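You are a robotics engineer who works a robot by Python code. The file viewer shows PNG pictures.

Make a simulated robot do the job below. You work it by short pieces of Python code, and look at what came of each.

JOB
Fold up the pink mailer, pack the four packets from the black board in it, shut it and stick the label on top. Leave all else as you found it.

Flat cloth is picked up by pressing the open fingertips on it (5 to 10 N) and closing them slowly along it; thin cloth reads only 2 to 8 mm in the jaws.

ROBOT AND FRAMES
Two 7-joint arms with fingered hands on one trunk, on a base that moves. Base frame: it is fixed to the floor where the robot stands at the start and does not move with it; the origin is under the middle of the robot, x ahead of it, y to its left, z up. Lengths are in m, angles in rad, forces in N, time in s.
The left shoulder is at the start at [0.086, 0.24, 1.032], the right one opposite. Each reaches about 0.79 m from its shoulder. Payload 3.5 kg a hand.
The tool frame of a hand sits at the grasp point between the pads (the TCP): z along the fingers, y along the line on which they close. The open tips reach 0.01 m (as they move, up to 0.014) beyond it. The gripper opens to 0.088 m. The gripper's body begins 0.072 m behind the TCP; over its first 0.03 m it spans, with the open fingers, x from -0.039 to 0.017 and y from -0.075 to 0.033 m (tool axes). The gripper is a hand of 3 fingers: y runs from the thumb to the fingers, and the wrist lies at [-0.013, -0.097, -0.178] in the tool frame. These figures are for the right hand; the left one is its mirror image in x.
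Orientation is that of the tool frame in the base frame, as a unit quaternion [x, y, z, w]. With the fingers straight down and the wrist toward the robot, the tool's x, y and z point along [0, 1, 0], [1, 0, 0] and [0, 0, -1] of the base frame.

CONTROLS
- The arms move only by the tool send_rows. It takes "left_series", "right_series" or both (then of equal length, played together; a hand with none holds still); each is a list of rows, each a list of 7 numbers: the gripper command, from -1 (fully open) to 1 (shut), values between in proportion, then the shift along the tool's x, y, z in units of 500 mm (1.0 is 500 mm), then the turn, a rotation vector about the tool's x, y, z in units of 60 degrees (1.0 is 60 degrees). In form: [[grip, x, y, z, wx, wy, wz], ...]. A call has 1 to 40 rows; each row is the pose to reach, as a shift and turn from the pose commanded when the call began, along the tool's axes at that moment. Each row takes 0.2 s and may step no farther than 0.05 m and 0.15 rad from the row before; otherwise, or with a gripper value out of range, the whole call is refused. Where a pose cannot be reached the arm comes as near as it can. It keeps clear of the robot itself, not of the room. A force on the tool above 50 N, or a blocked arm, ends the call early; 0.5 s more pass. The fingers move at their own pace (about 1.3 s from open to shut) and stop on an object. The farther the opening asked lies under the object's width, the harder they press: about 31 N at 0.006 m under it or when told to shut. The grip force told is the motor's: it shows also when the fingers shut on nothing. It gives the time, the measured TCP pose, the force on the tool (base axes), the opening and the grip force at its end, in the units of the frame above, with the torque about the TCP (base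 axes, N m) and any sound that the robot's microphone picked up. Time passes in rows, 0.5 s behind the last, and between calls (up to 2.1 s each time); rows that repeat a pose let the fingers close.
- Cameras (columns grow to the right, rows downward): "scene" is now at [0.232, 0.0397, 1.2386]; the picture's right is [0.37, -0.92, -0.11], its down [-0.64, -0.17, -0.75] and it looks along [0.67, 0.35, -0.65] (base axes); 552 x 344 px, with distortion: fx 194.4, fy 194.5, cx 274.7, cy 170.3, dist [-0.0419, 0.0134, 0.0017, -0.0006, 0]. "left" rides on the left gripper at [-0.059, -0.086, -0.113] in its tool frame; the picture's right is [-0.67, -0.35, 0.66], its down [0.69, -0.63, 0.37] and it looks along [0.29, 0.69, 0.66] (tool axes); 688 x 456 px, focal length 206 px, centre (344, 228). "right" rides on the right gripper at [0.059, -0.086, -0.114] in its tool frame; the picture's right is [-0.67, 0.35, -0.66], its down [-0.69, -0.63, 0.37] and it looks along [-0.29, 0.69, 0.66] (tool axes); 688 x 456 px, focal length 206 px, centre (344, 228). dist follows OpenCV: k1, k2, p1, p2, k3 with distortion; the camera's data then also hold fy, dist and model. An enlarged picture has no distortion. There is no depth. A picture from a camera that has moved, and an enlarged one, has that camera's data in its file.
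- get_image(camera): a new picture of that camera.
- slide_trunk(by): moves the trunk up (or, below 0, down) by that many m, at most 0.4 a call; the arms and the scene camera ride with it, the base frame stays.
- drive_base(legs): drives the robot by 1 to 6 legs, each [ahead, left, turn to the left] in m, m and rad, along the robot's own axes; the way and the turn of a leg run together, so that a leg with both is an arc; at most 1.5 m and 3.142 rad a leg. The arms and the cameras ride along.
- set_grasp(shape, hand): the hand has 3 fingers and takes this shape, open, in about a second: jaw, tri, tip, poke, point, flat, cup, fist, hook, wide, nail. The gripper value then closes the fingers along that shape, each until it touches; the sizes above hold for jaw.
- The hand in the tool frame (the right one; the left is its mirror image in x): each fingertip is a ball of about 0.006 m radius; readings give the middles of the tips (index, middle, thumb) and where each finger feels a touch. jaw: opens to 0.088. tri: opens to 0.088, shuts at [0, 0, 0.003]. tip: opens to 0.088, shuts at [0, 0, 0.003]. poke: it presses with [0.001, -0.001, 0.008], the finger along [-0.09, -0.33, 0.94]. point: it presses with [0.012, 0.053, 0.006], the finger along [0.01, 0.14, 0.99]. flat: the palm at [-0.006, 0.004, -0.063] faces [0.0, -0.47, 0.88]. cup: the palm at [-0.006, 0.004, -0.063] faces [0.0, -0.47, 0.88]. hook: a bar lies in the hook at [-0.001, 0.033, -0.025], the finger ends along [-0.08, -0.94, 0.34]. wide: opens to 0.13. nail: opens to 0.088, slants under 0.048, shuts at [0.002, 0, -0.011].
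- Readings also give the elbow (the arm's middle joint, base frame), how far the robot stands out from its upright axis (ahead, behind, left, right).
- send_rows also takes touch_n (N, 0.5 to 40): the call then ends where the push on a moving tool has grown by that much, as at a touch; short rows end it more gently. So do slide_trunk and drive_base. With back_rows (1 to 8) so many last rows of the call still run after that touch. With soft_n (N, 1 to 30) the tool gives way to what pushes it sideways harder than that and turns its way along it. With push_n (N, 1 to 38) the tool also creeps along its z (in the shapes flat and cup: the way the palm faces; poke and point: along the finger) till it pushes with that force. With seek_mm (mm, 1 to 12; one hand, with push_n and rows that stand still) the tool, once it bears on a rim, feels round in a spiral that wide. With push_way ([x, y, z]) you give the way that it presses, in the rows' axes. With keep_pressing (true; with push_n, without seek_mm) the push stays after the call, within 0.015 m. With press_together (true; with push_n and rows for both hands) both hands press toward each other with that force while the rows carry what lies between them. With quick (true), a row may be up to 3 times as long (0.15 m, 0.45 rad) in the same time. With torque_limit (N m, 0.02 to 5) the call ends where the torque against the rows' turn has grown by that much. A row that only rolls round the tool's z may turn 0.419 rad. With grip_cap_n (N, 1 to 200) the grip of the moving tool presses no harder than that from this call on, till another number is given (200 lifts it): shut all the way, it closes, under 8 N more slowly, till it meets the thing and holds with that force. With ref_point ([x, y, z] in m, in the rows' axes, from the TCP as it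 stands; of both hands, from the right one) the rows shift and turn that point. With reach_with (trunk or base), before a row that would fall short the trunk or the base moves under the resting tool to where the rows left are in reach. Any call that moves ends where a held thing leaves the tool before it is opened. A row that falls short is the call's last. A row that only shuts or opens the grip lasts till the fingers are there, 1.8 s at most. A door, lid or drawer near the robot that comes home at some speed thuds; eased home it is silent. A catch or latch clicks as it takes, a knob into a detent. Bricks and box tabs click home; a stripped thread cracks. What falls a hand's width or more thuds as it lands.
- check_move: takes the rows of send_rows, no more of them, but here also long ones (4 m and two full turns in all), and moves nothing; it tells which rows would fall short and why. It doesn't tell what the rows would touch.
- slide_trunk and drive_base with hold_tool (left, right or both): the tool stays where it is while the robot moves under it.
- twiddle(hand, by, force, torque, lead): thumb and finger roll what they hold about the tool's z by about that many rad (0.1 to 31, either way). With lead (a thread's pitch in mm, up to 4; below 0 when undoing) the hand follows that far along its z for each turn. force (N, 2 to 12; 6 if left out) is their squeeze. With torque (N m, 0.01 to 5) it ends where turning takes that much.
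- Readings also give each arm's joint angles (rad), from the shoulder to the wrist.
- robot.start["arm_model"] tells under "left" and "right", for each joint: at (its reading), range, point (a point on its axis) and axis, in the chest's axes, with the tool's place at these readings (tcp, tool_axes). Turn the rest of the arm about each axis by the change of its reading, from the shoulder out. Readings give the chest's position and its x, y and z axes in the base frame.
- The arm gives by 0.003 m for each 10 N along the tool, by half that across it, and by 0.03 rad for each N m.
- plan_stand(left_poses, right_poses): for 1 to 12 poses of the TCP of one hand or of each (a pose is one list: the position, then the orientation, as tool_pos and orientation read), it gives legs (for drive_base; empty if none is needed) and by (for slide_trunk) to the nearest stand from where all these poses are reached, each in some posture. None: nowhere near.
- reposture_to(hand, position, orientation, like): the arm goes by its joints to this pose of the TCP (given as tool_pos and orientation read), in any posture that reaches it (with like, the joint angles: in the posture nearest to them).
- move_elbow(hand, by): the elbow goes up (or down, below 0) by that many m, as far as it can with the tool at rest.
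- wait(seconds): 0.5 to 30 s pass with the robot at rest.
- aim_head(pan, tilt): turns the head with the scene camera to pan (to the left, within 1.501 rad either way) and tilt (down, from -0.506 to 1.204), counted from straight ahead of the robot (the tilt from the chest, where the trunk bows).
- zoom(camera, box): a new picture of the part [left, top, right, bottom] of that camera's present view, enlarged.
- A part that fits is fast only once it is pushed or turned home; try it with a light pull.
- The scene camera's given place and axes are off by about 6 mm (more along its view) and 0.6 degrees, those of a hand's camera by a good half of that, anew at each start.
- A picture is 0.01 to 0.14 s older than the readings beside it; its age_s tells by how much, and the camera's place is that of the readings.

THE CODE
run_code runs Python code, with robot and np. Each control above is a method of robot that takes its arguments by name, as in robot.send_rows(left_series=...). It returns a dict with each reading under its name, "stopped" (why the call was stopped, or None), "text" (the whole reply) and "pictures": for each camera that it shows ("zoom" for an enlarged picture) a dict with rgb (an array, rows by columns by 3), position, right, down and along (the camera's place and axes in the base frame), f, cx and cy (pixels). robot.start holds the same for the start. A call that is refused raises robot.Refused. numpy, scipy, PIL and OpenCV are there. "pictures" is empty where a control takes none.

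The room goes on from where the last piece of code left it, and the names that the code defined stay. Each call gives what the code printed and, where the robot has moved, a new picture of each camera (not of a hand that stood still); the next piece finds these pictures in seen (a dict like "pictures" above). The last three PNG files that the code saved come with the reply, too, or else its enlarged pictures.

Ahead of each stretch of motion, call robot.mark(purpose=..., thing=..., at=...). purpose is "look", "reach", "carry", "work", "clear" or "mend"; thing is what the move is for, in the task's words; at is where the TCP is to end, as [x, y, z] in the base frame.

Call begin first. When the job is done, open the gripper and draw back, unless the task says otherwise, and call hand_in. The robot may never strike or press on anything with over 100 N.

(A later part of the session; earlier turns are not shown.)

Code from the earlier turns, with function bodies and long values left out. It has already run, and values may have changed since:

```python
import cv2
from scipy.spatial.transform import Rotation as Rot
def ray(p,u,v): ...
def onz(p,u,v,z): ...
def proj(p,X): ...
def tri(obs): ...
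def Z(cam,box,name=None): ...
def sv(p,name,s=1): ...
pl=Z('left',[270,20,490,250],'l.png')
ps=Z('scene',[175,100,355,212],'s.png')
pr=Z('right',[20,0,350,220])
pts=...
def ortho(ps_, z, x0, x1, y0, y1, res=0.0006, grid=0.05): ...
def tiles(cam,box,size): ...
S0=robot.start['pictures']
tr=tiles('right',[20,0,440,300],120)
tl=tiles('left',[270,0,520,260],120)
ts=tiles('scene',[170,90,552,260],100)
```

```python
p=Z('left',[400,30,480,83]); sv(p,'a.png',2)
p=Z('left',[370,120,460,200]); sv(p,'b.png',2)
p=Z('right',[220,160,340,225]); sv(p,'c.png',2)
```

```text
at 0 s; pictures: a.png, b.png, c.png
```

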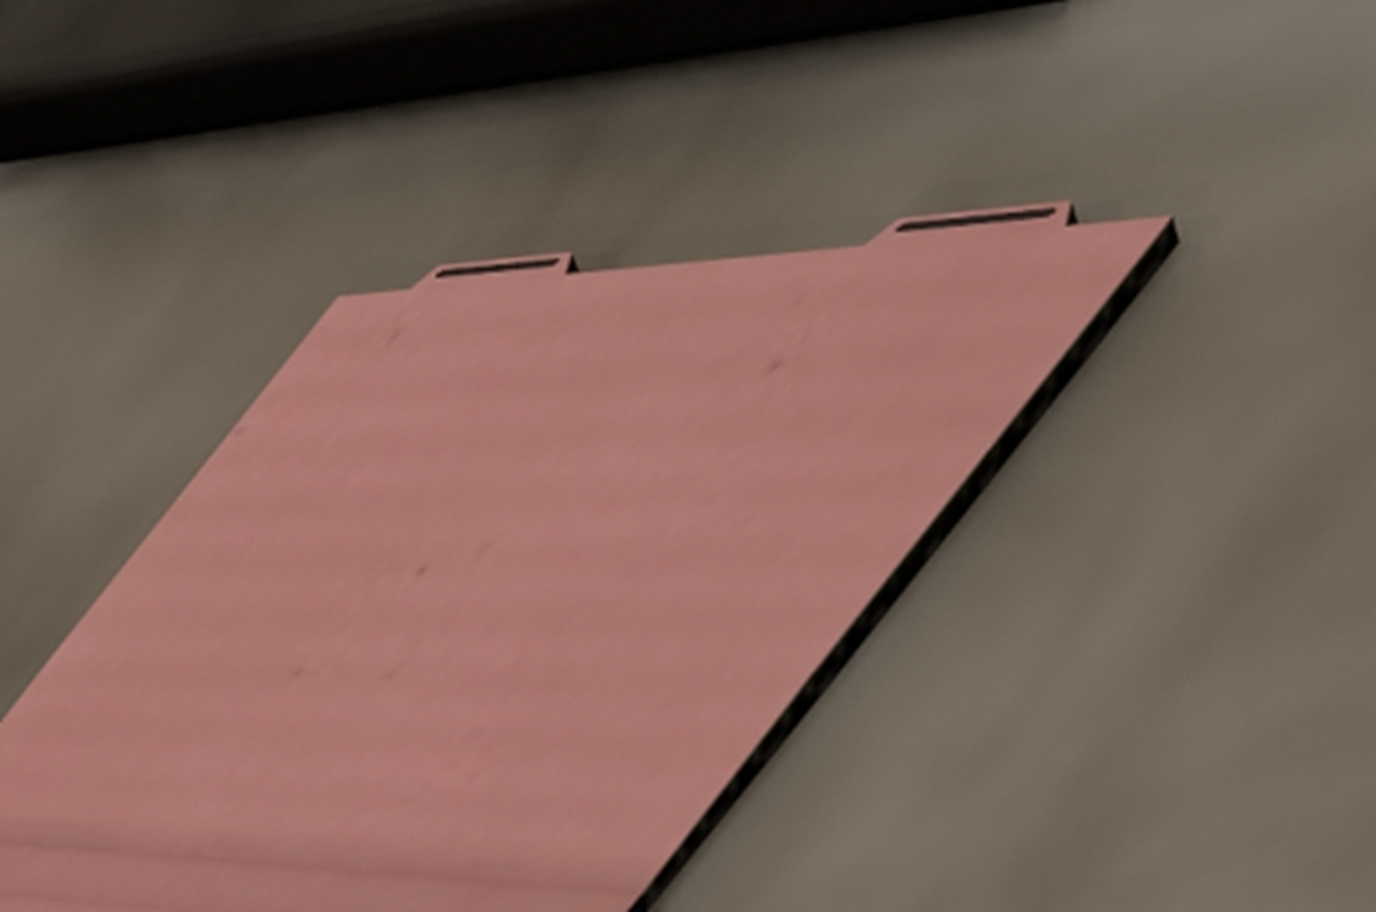

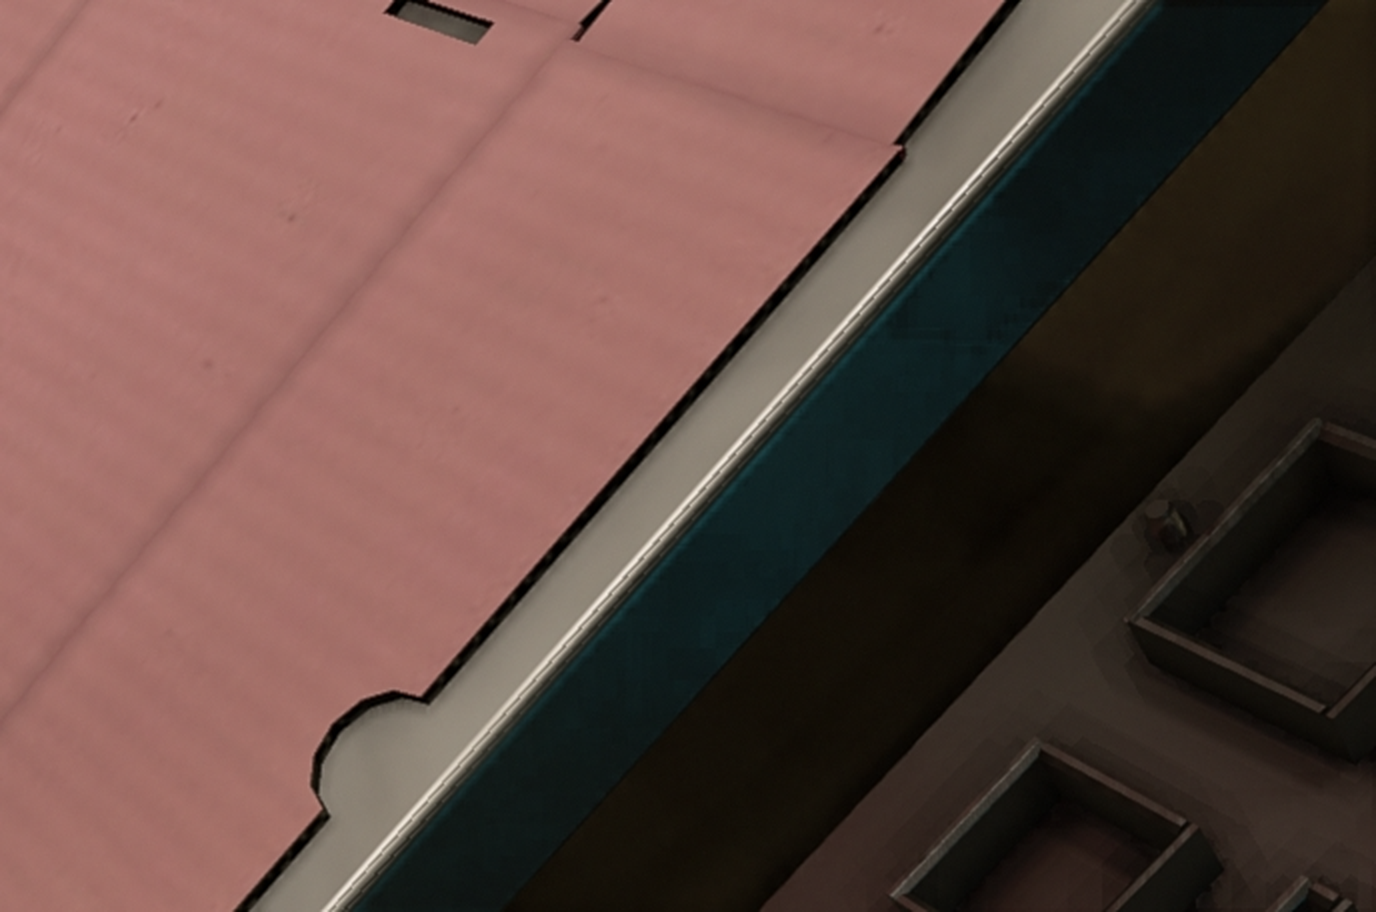

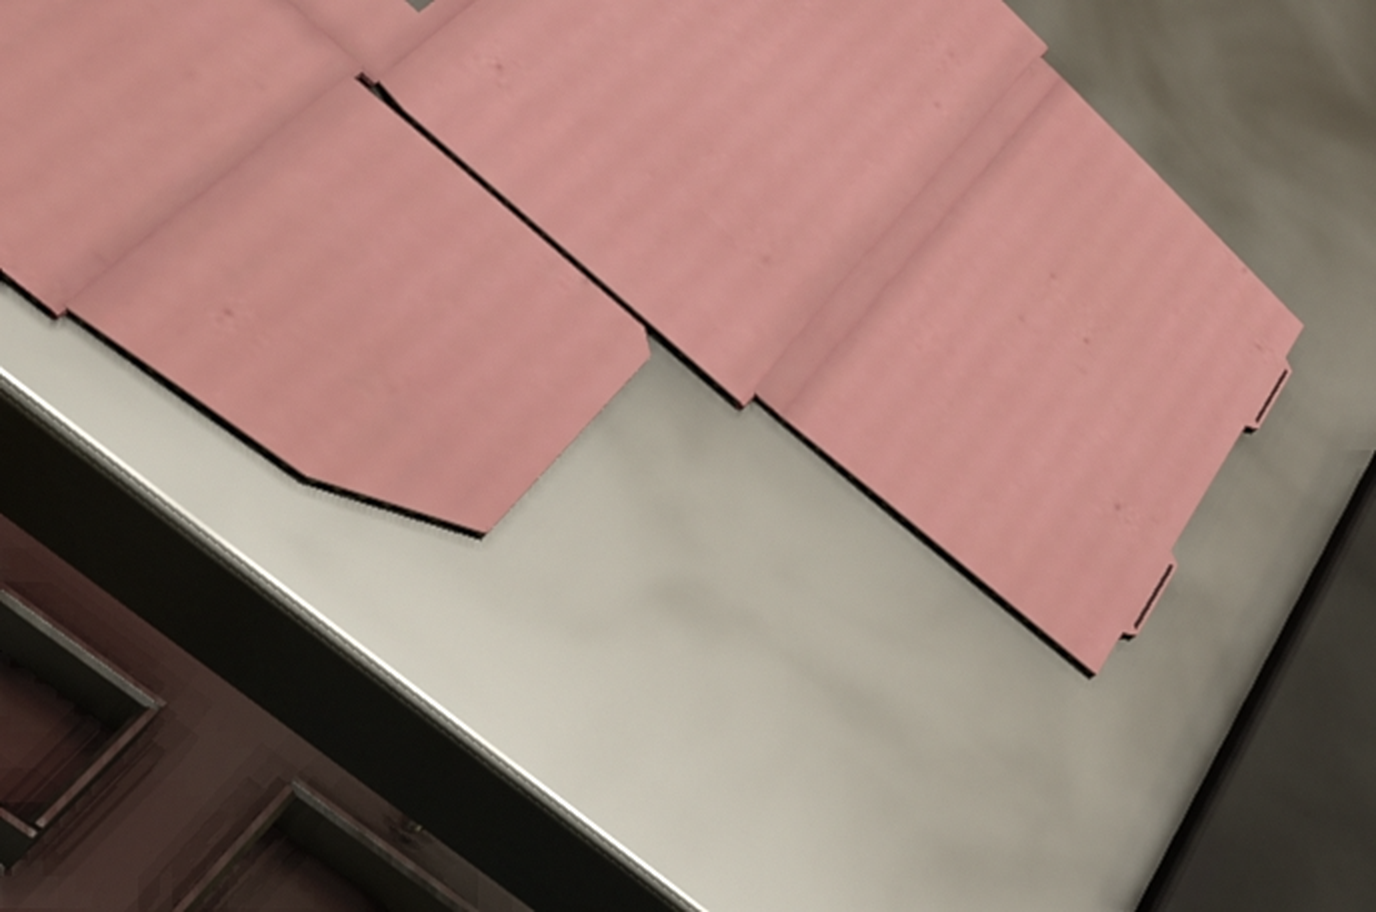

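```python
p=Z('scene',[100,140,210,230]); sv(p,'a.png',2)
p=Z('right',[280,170,560,370]); sv(p,'b.png',2)
sv(S0['scene'],'c.png',2.5)
```

```text
at 0 s; pictures: a.png, b.png, c.png
```

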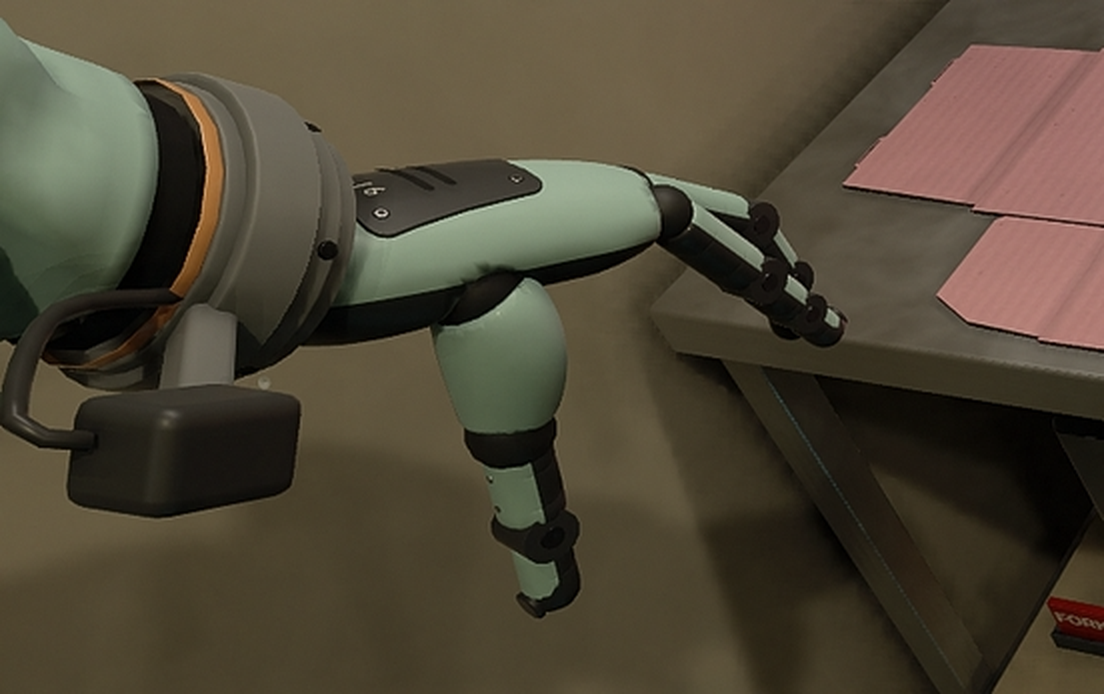

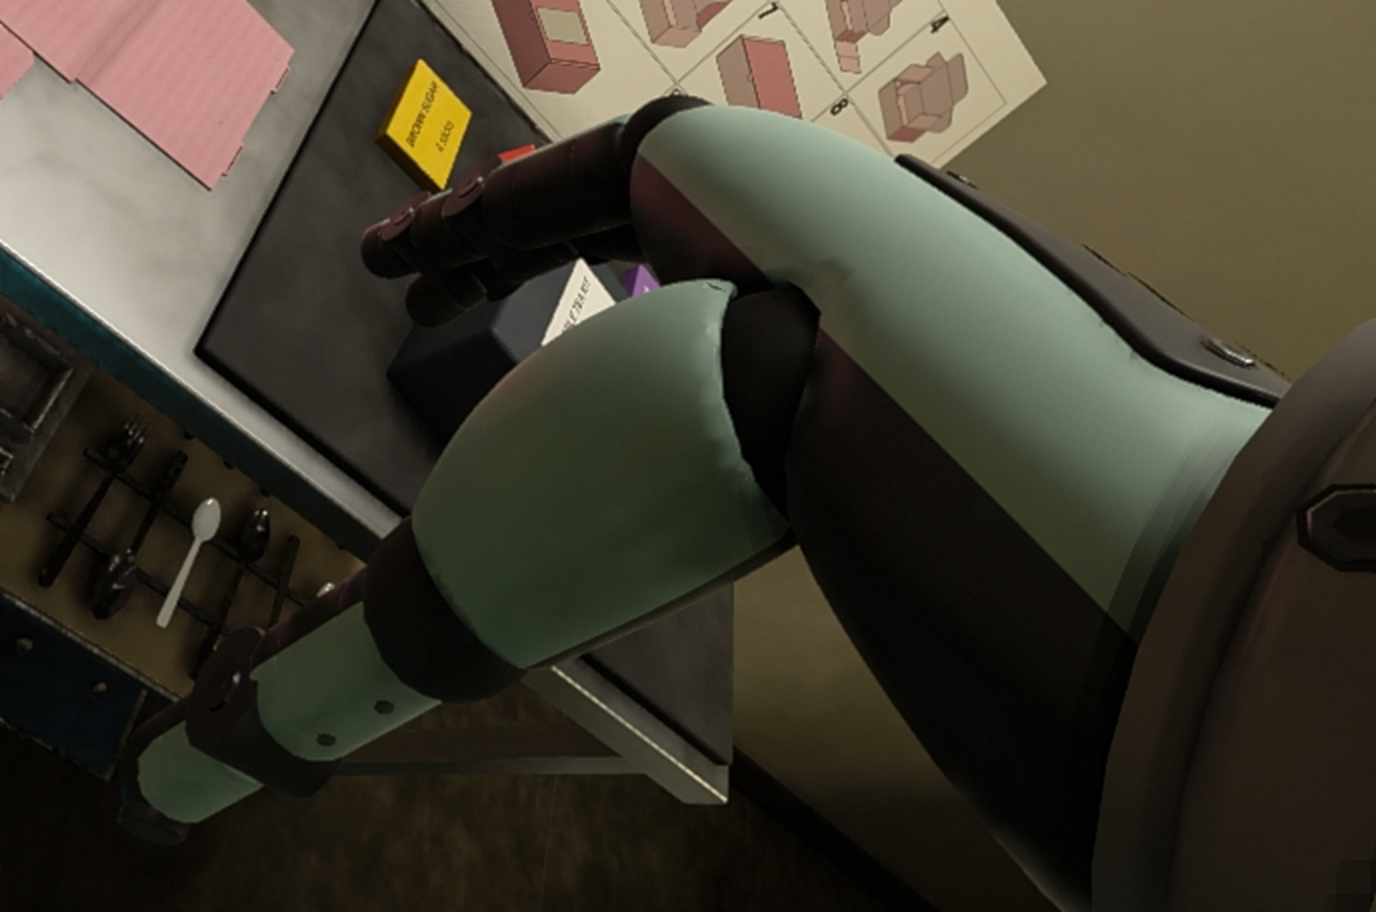

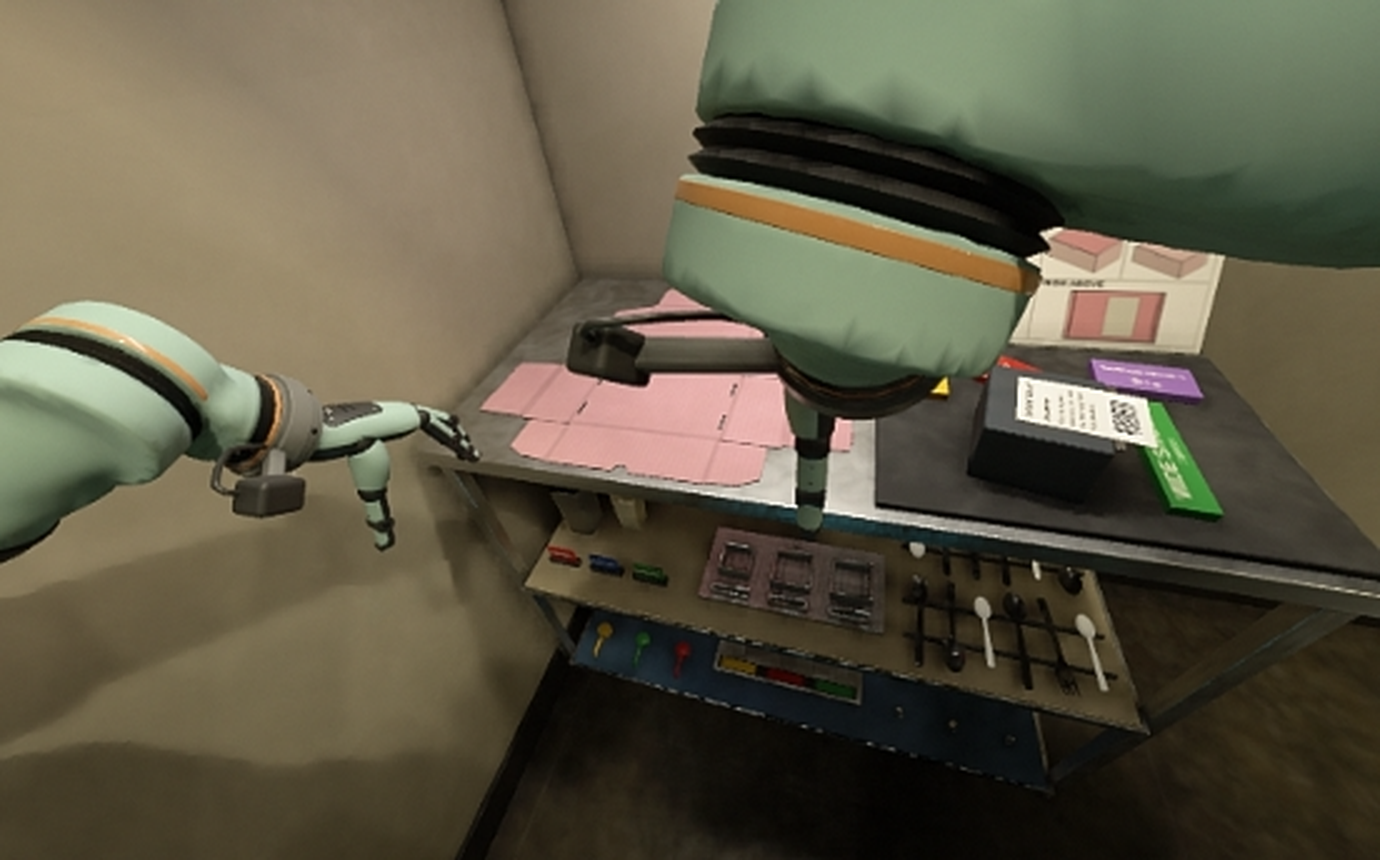

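```python
p=S0['scene']
for uv in [(490,860),(530,760),(565,680)]:
    print('baseboard floor',onz(p,uv[0]/2.5,uv[1]/2.5,0.0).round(3))
for uv in [(582,279),(420,447),(1380,580),(1205,355),(800,510)]:
    print('table',onz(p,uv[0]/2.5,uv[1]/2.5,0.803).round(3))
AM=robot.start['arm_model']
def fk_chest(side,q):
    m=AM[side]; R=np.eye(3); t=np.zeros(3); pts=[];axs=[]
    for i in range(7):
        a=np.array(m['axis'][i]);a=a/np.linalg.norm(a);c=np.array(m['point'][i])
        pts.append(R@c+t);axs.append(R@a)
        Ri=Rot.from_rotvec(a*(q[i]-m['at'][i])).as_matrix()
        t=R@(c-Ri@c)+t;R=R@Ri
    T=np.array(m['tool_axes']).T
    return R@np.array(m['tcp'])+t,R@T,np.array(pts),np.array(axs)
def chest(st): return np.array(st['chest position']),np.array(st['chest axes']).T
def fk(side,q,ch):
    c,C=ch;p,R,pts,axs=fk_chest(side,q)
    return c+C@p,C@R,c+pts@C.T,axs@C.T
ch=chest(robot.start)
for s in ['left','right']:
    p_,R_,pts,axs=fk(s,robot.start[s+'_joint angles'],ch)
    print(s,p_.round(4),R_.round(3),pts.round(3),axs.round(3),sep='\n')
    print('in tool',((pts-p_)@R_).round(3), (axs@R_).round(3))
    print(fk_chest(s,np.zeros(7))[2].round(3),fk_chest(s,np.zeros(7))[3].round(3),fk_chest(s,np.zeros(7))[0].round(3))
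```

```text
baseboard floor [ 0.171  0.591 -0.   ]
baseboard floor [0.347 0.617 0.   ]
baseboard floor [0.527 0.636 0.   ]
table [1.089 0.69  0.803]
table [0.539 0.633 0.803]
table [ 0.651 -0.399  0.803]
table [ 1.015 -0.388  0.803]
table [0.582 0.095 0.803]
left
[0.3797 0.3767 0.9524]
[[-0.     1.     0.001]
 [ 1.     0.    -0.   ]
 [-0.     0.001 -1.   ]]
[[0.092 0.174 1.028]
 [0.085 0.241 1.032]
 [0.069 0.33  1.029]
 [0.058 0.542 1.036]
 [0.141 0.509 1.072]
 [0.283 0.389 1.13 ]
 [0.316 0.389 1.086]]
[[-0.083 -0.955 -0.284]
 [ 0.77   0.119 -0.626]
 [ 0.174 -0.984  0.028]
 [ 0.415  0.048 -0.908]
 [-0.73   0.613 -0.301]
 [-0.937 -0.34  -0.08 ]
 [-0.602  0.     0.798]]
in tool [[-0.203 -0.287 -0.076]
 [-0.136 -0.295 -0.08 ]
 [-0.047 -0.31  -0.077]
 [ 0.165 -0.321 -0.084]
 [ 0.132 -0.239 -0.119]
 [ 0.013 -0.097 -0.178]
 [ 0.013 -0.064 -0.134]] [[-0.955 -0.083  0.284]
 [ 0.119  0.77   0.627]
 [-0.984  0.174 -0.027]
 [ 0.048  0.415  0.909]
 [ 0.614 -0.73   0.301]
 [-0.339 -0.937  0.08 ]
 [ 0.    -0.602 -0.799]]
[[ 0.036  0.171  0.001]
 [ 0.036  0.239  0.001]
 [ 0.037  0.239 -0.089]
 [ 0.066  0.239 -0.3  ]
 [ 0.038  0.239 -0.392]
 [ 0.038  0.239 -0.586]
 [ 0.038  0.24  -0.641]] [[ 0.001 -0.955 -0.297]
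 [ 1.     0.     0.003]
 [-0.003 -0.002  1.   ]
 [ 0.    -1.    -0.002]
 [-0.003 -0.002  1.   ]
 [-0.001 -0.867  0.499]
 [-0.003 -0.002  1.   ]] [ 0.009  0.227 -0.787]
right
[0.4345 0.0613 1.0263]
[[-0.001  1.     0.003]
 [ 1.     0.001  0.001]
 [ 0.001  0.003 -1.   ]]
[[ 0.092 -0.172  1.028]
 [ 0.112 -0.229  1.06 ]
 [ 0.174 -0.237  1.125]
 [ 0.325 -0.23   1.274]
 [ 0.343 -0.136  1.265]
 [ 0.337  0.048  1.204]
 [ 0.37   0.048  1.16 ]]
[[ 0.083 -0.955  0.284]
 [ 0.707 -0.144 -0.693]
 [ 0.687 -0.098  0.72 ]
 [-0.694  0.206  0.69 ]
 [-0.029  0.949 -0.313]
 [-0.366  0.218 -0.905]
 [ 0.604  0.002 -0.797]]
in tool [[-0.233 -0.342 -0.003]
 [-0.289 -0.323 -0.035]
 [-0.298 -0.261 -0.1  ]
 [-0.291 -0.11  -0.249]
 [-0.197 -0.091 -0.239]
 [-0.013 -0.097 -0.178]
 [-0.013 -0.064 -0.134]] [[-0.955  0.083 -0.285]
 [-0.146  0.705  0.695]
 [-0.098  0.688 -0.719]
 [ 0.208 -0.692 -0.691]
 [ 0.949 -0.029  0.314]
 [ 0.217 -0.369  0.904]
 [-0.     0.602  0.799]]
[[ 0.037 -0.175  0.   ]
 [ 0.037 -0.242  0.   ]
 [ 0.037 -0.242 -0.09 ]
 [ 0.067 -0.242 -0.301]
 [ 0.038 -0.242 -0.393]
 [ 0.039 -0.241 -0.587]
 [ 0.039 -0.241 -0.642]] [[-0.001 -0.956  0.294]
 [-1.    -0.    -0.003]
 [ 0.003  0.002 -1.   ]
 [ 0.    -1.    -0.002]
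 [ 0.003  0.002 -1.   ]
 [ 0.002 -0.865 -0.502]
 [ 0.003  0.002 -1.   ]] [ 0.01  -0.228 -0.787]
at 0 s; pictures: none, as the robot has not moved
```

```python
def bright(a,g=0.6): return (255*(a/255.)**g).astype(np.uint8)
p=Z('right',[0,330,200,456]); sv(bright(p['rgb']),'a.png',1.5)
sv(bright(ortho([S0['right']],0.2,-0.1,0.8,-0.6,0.7,0.0012,0.1)),'b.png')
sv(bright(ortho([S0['left']],0.2,-0.1,0.8,-0.6,0.7,0.0012,0.1)),'c.png')
```

```text
at 0 s; pictures: a.png, b.png, c.png
```

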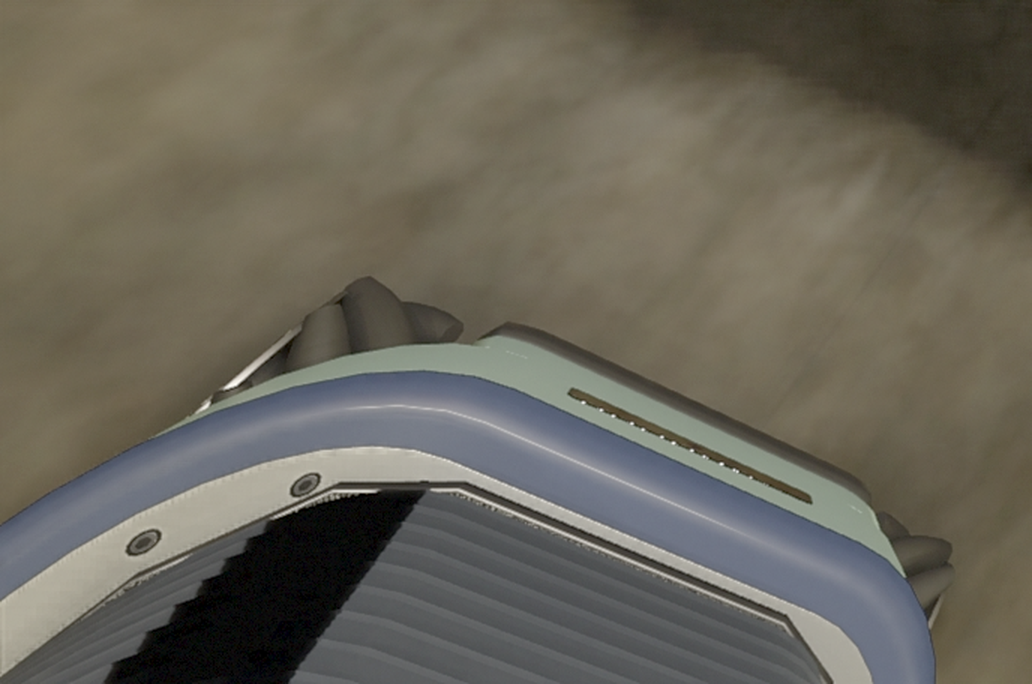

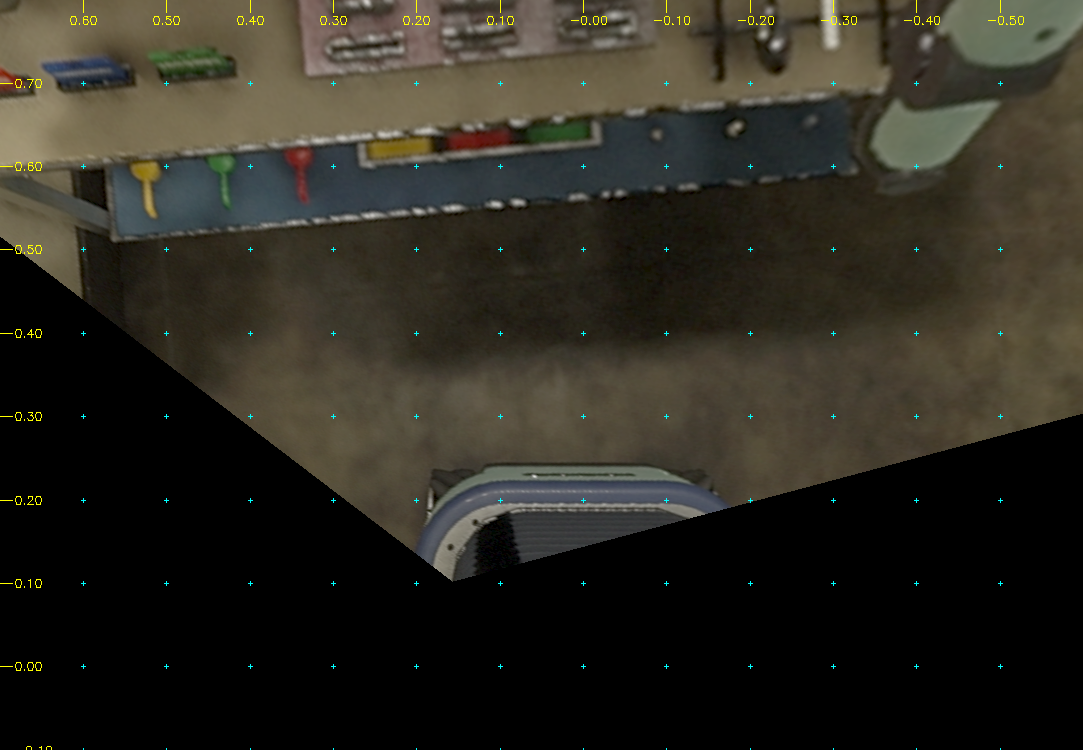

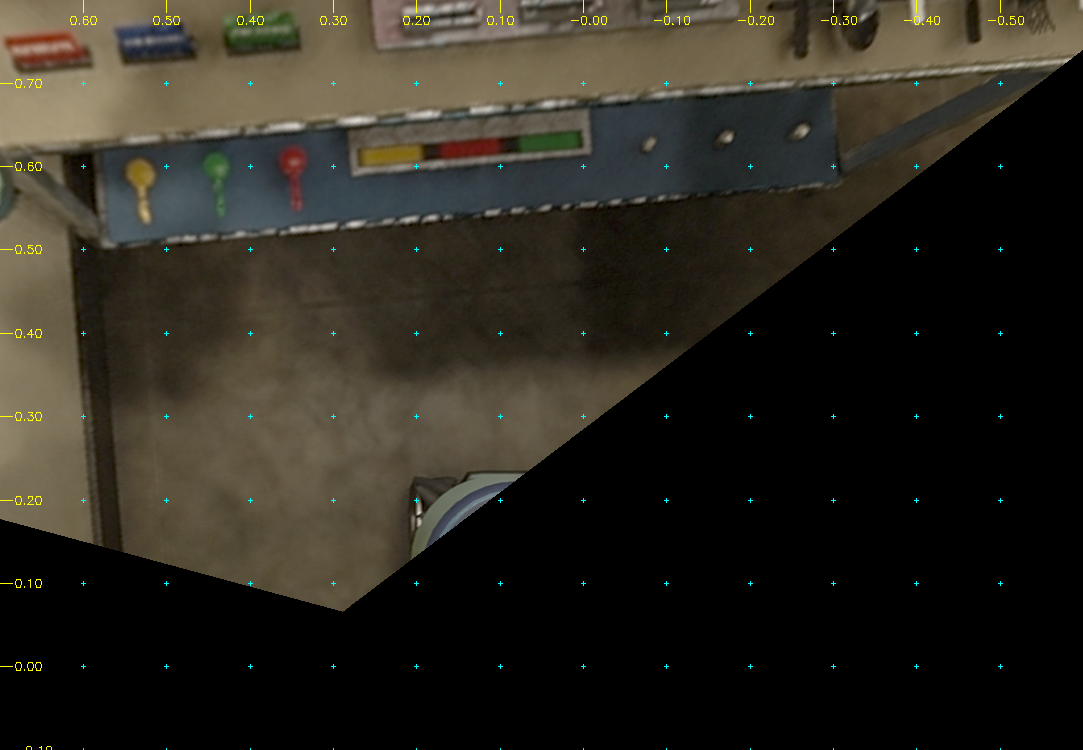

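```python
from scipy.optimize import least_squares
def Rz(a): return Rot.from_euler('z',a,degrees=True).as_matrix()
def Ry(a): return Rot.from_euler('y',a,degrees=True).as_matrix()
def Rx(a): return Rot.from_euler('x',a,degrees=True).as_matrix()
RD=np.array([[0,1,0],[1,0,0],[0,0,-1.]])
def ori(yaw=0,tilt=0,roll=0):
    # fingers down, wrist toward the robot; tilt: z leans ahead; roll: about the ahead axis (+: z leans left); yaw about up
    return Rz(yaw)@Rx(roll)@Ry(-tilt)@RD
def quat(R): return Rot.from_matrix(R).as_quat().tolist()
def ik(side,p,R,ch,q0,elb=None,w=0.0):
    lo,hi=np.array(AM[side]['range']).T
    def f(q):
        a,B,pts,_=fk(side,q,ch)
        r=np.r_[(a-p)*10,Rot.from_matrix(B@R.T).as_rotvec()*2]
        if elb is not None: return np.r_[r,w*(pts[3]-elb)]
        return np.r_[r,0.01*(q-q0)]
    s=least_squares(f,np.clip(q0,lo+.031,hi-.031),bounds=(lo+.03,hi-.03),max_nfev=60)
    a,B,pts,_=fk(side,s.x,ch)
    return s.x,np.linalg.norm(a-p),np.linalg.norm(Rot.from_matrix(B@R.T).as_rotvec()),pts[3]
def iks(side,p,R,ch,elb,n=14,w=0.05):
    lo,hi=np.array(AM[side]['range']).T
    rng=np.random.default_rng(0);out=[]
    for i in range(n):
        q,e,er,el=ik(side,np.array(p),R,ch,rng.uniform(lo,hi)*0.8,np.array(elb),w)
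        if e<0.003 and er<0.02 and not any(np.abs(q-o[0]).max()<0.2 for o in out): out.append((q,el))
    return out
def chest_at(x,y,h,z,bow=12,fwd=0.045):
    return np.array([x,y,z])+Rz(h)@np.array([fwd,0,0]),Rz(h)@Ry(bow)
chp=chest_at(0.19,0.03,28,1.15)
np.set_printoptions(precision=3,suppress=True,linewidth=150)
import time
t=time.time()
for nm,s,p_,R_,el in [('Lhold','left',[0.62,0.36,0.81],ori(5,10),[0.15,0.42,0.88]),
  ('Rpre','right',[0.58,0.15,0.95],ori(50,20),[0.42,-0.3,0.9]),
  ('Rtuck','right',[0.915,0.255,0.83],ori(70,40),[0.6,-0.15,0.95]),
  ('Rfront','right',[0.50,0.27,0.80],ori(20,50),[0.3,-0.25,0.85]),
  ]:
    print(nm)
    for q,e in iks(s,p_,R_,chp,el): print('  ',q,e)
print(time.time()-t)
```

```text
Lhold
   [ 0.649  0.599 -0.668  1.92   0.681 -1.319  0.982] [0.233 0.473 0.92 ]
   [ 0.523  0.389 -0.456  1.913  0.657 -1.409  0.742] [0.225 0.417 0.881]
Rpre
Rtuck
   [ 1.199  0.623 -1.212  0.714 -2.832 -0.494 -1.945] [ 0.663 -0.096  1.023]
   [ 1.199 -0.032  1.211  0.715  0.959 -1.263 -1.335] [0.591 0.02  0.982]
   [ 1.024  0.462 -0.491  0.704 -1.106  0.61   1.432] [ 0.636 -0.087  0.978]
   [ 0.988  0.342 -0.134  0.702  1.957 -0.752 -1.263] [ 0.62  -0.069  0.963]
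   [ 1.089  0.551 -0.814  0.709 -0.608  0.52   1.268] [ 0.649 -0.095  0.996]
   [ 1.003  0.179  0.334  0.703  1.559 -0.957 -1.214] [ 0.603 -0.038  0.956]
Rfront
   [ 0.032 -0.167 -1.035  1.574  1.024  1.379 -2.047] [ 0.307 -0.097  0.852]
   [ 0.032 -0.167 -1.035  1.574 -1.336 -1.379  1.877] [ 0.307 -0.097  0.852]
9.54277491569519
at 0 s; pictures: none, as the robot has not moved
```

```python
def rod(a,t):
    K=np.array([[0,-a[2],a[1]],[a[2],0,-a[0]],[-a[1],a[0],0]]);return np.eye(3)+np.sin(t)*K+(1-np.cos(t))*K@K
def sub1(a,p,q):
    p=p-a*(a@p);q=q-a*(a@q);return np.arctan2(a@np.cross(p,q),p@q)
def dec3(a1,a2,a3,R):
    # R = rod(a1,q1) rod(a2,q2) rod(a3,q3)
    p=a3;q=R@a3;c=a1@a2
    al=(c*(a2@p)-a1@q)/(c*c-1);be=(c*(a1@q)-a2@p)/(c*c-1);n=np.cross(a1,a2)
    g2=(1-al*al-be*be-2*al*be*c)/(n@n)
    if g2<0: return []
    out=[]
    for s in (1,-1):
        z=al*a1+be*a2+s*np.sqrt(g2)*n
        q2=sub1(a2,p,z);q1=sub1(a1,z,q)
        M=(rod(a1,q1)@rod(a2,q2)).T@R
        e=np.cross(a3,[1,0.1,0]);out.append((q1,q2,sub1(a3,e,M@e)))
    return out
Z0={s:fk_chest(s,np.zeros(7)) for s in ('left','right')}
def aik(side,p,R,ch,psis=np.arange(-180,180,10),margin=0.05):
    c,C=ch;p0,R0,pts,ax=Z0[side];lo,hi=np.array(AM[side]['range']).T
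    p=C.T@(np.array(p)-c);Rt=C.T@R@R0.T
    S,E,W=pts[1],pts[3],pts[5];w=p+Rt@(W-p0);d=np.linalg.norm(w-S)
    a=S-E;b=W-E;cs=(a@a+b@b-d*d)/2/np.linalg.norm(a)/np.linalg.norm(b)
    if abs(cs)>1: return []
    q4=sub1(ax[3],b,a)%(2*np.pi)-np.arccos(cs)
    if not lo[3]+margin<q4<hi[3]-margin: return []
    R4=rod(ax[3],q4);w0=E+R4@b-S;n0=w0/np.linalg.norm(w0);e0=E-S;e0=e0-n0*(n0@e0);e0/=np.linalg.norm(e0)
    n=(w-S)/d;dn=C.T@np.array([0,0,-1.]);dn=dn-n*(n@dn);dn/=np.linalg.norm(dn)
    out=[]
    for ps_ in psis:
        e=rod(n,np.radians(ps_)*(1 if side=='left' else -1))@dn
        Rs=np.c_[n,e,np.cross(n,e)]@np.c_[n0,e0,np.cross(n0,e0)].T
        for s3 in dec3(ax[0],ax[1],ax[2],Rs):
            for w3 in dec3(ax[4],ax[5],ax[6],(Rs@R4).T@Rt):
                q=np.r_[s3,q4,w3]
                if np.all(q>lo+margin) and np.all(q<hi-margin): out.append((ps_,q,c+C@(S+Rs@(E-S))))
    return out
def show(side,p,R,ch,psis=range(0,100,20)):
    o=aik(side,p,R,ch,psis)
    if not o: print('   none')
    for ps_,q,e in o: print('  ',ps_,q.round(2),e)
for nm,s,p_,R_ in [('Lhold','left',[0.62,0.36,0.81],ori(5,10)),
  ('Rpre','right',[0.58,0.15,0.95],ori(50,20)),
  ('Rtuck','right',[0.915,0.255,0.83],ori(70,40)),
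  ('Rfront','right',[0.50,0.27,0.80],ori(20,50)),
  ]:
    print(nm);show(s,p_,R_,chp)
```

```text
Lhold
   0 [ 0.43 -0.03 -0.12  1.87  0.55 -1.5   0.3 ] [0.237 0.3   0.854]
   20 [ 0.49  0.24 -0.33  1.87  0.63 -1.44  0.58] [0.225 0.374 0.866]
   40 [ 0.61  0.49 -0.55  1.87  0.68 -1.35  0.84] [0.226 0.442 0.9  ]
   60 [ 0.79  0.7  -0.82  1.87  0.7  -1.24  1.11] [0.239 0.496 0.953]
   80 [ 1.05  0.85 -1.16  1.87  0.69 -1.11  1.38] [0.264 0.528 1.017]
Rpre
   none
Rtuck
   0 [ 1.14  0.23  0.31  0.45  1.68 -0.91 -1.37] [ 0.611 -0.04   0.986]
   0 [ 1.14  0.23  0.31  0.45 -1.94  0.91  1.29] [ 0.611 -0.04   0.986]
   20 [ 1.13  0.3  -0.03  0.45  1.99 -0.82 -1.4 ] [ 0.617 -0.051  0.988]
   20 [ 1.13  0.3  -0.03  0.45 -1.57  0.82  1.31] [ 0.617 -0.051  0.988]
   40 [ 1.15  0.38 -0.37  0.45  2.35 -0.73 -1.48] [ 0.624 -0.06   0.994]
   40 [ 1.15  0.38 -0.37  0.45 -1.17  0.73  1.28] [ 0.624 -0.06   0.994]
   60 [ 1.18  0.44 -0.72  0.45  2.75 -0.67 -1.6 ] [ 0.631 -0.066  1.003]
   60 [ 1.18  0.44 -0.72  0.45 -0.73  0.67  1.2 ] [ 0.631 -0.066  1.003]
   80 [ 1.24  0.49 -1.07  0.45 -0.26  0.64  1.07] [ 0.638 -0.068  1.014]
Rfront
   0 [ 0.25 -0.07 -1.18  1.57 -1.   -1.67  1.98] [ 0.366 -0.093  0.845]
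   0 [ 0.25 -0.07 -1.18  1.57  1.13  1.67 -2.17] [ 0.366 -0.093  0.845]
   20 [ 0.49  0.   -1.35  1.57 -0.59 -2.02  2.19] [ 0.428 -0.075  0.853]
   20 [ 0.49  0.   -1.35  1.57  1.21  2.02 -2.29] [ 0.428 -0.075  0.853]
   40 [ 0.74  0.04 -1.54  1.57 -0.1  -2.39  2.53] [ 0.48  -0.044  0.877]
   40 [ 0.74  0.04 -1.54  1.57  1.24  2.39 -2.41] [ 0.48  -0.044  0.877]
at 0 s; pictures: none, as the robot has not moved
```

```python
ST=dict(robot.start); LOG=[]
def upd(r,pr=True):
    global ST
    for k,v in r.items():
        if k not in('pictures','text'): ST[k]=v
    LOG.append(r)
    if pr: brief(r)
    return r
def brief(r):
    known=set(robot.start.keys())
    print('t',r.get('time'),'stopped:',r.get('stopped'))
    for s in('left','right'):
        if s+'_tool_pos' in r:
            print(' ',s,np.round(r[s+'_tool_pos'],4).tolist(),'F',r.get(s+'_force'),'M',r.get(s+'_moment'),'w',r.get(s+'_grip_width'),r.get(s+'_gripper_force'),'elb',r.get(s+'_elbow'),'q',np.round(r.get(s+'_joint angles'),2).tolist())
    for line in r['text'].split('\n'):
        if line.split(':')[0] not in known and line.strip(): print('  |',line)
def pose(s): return np.array(ST[s+'_tool_pos']),Rot.from_quat(ST[s+'_orientation']).as_matrix()
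robot.mark(purpose='reach',thing='pink mailer',at=[0.383,0.377,1.07])
r=upd(robot.slide_trunk(by=0.12)); print(r['text'])
```

```text
t 2.0 stopped: None
  left [0.3847, 0.3772, 1.069] F [0.4, -1.2, 0.0] M [0.04, -0.02, -0.02] w 0.0876 0.0 elb [0.0475, 0.5423, 1.2046] q [-0.38, 1.65, 0.74, 2.27, 1.81, -1.41, 1.12]
  right [0.4401, 0.062, 1.1432] F [0.0, 0.1, -0.1] M [0.03, -0.02, 0.01] w 0.0876 0.1 elb [0.2833, -0.2234, 1.4029] q [2.44, 0.6, -1.72, 1.79, -1.92, 1.44, -1.87]
time: 2.0
left_tool_pos: [0.3847, 0.3772, 1.069]
left_orientation: [0.707, 0.707, 0.0, -0.001]
left_force: [0.4, -1.2, 0.0]
left_moment: [0.04, -0.02, -0.02]
left_grip_width: 0.0876
left_gripper_force: 0.0
left_shape: jaw
left_fingertips: [[-0.0049, 0.049, 0.0018], [0.0093, 0.0502, 0.003], [0.0007, -0.0494, 0.0007]]
left_joint angles: [-0.377, 1.649, 0.738, 2.272, 1.81, -1.412, 1.117]
left_elbow: [0.0475, 0.5423, 1.2046]
right_tool_pos: [0.4401, 0.062, 1.1432]
right_orientation: [0.707, 0.707, 0.0, 0.0]
right_force: [0.0, 0.1, -0.1]
right_moment: [0.03, -0.02, 0.01]
right_grip_width: 0.0876
right_gripper_force: 0.1
right_shape: jaw
right_fingertips: [[0.0038, 0.0493, 0.0022], [-0.009, 0.0497, 0.0029], [0.0005, -0.0499, 0.0012]]
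right_joint angles: [2.435, 0.599, -1.724, 1.791, -1.922, 1.438, -1.866]
right_elbow: [0.2833, -0.2234, 1.4029]
trunk travel left (down, up): [-0.245, 0.21]
robot x, y, heading: [0.0021, 0.0013, -0.004]
stands out: [0.504, 0.23, 0.612, 0.298]
chest position: [0.008, 0.0025, 1.1685]
chest axes: [[0.9929, -0.0002, -0.1193], [0.0, 1.0, -0.0018], [0.1193, 0.0018, 0.9929]]
head pan, tilt: [0.396, 0.449]
at 2 s; pictures: scene, right, left
```

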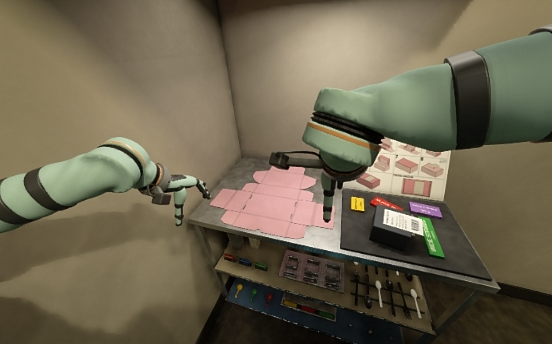

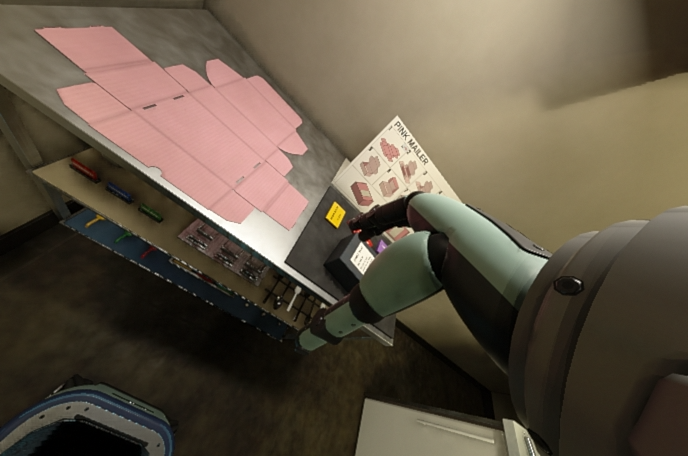

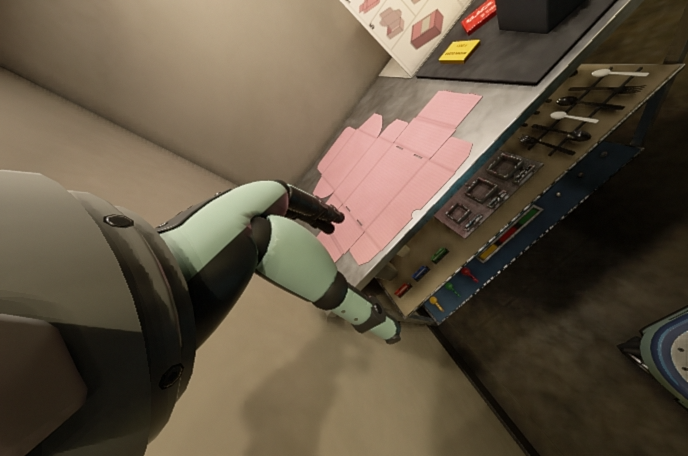

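```python
S1=dict(seen); ST1=dict(ST)
p=Z('scene',[340,185,470,266]); sv(p,'a.png',2.4); pk1=p
p=Z('scene',[350,135,460,204]); sv(p,'b.png',2.4); card1=p
tr1=tiles('right',[20,10,440,300],120); tl1=tiles('left',[290,0,600,260],120); ts1=tiles('scene',[200,155,480,280],92)
sv(ortho([S1['right']]+tr1,0.808,0.5,1.15,-0.05,0.7,0.0006),'c.png')
```

```text
at 2 s; pictures: a.png, b.png, c.png
```

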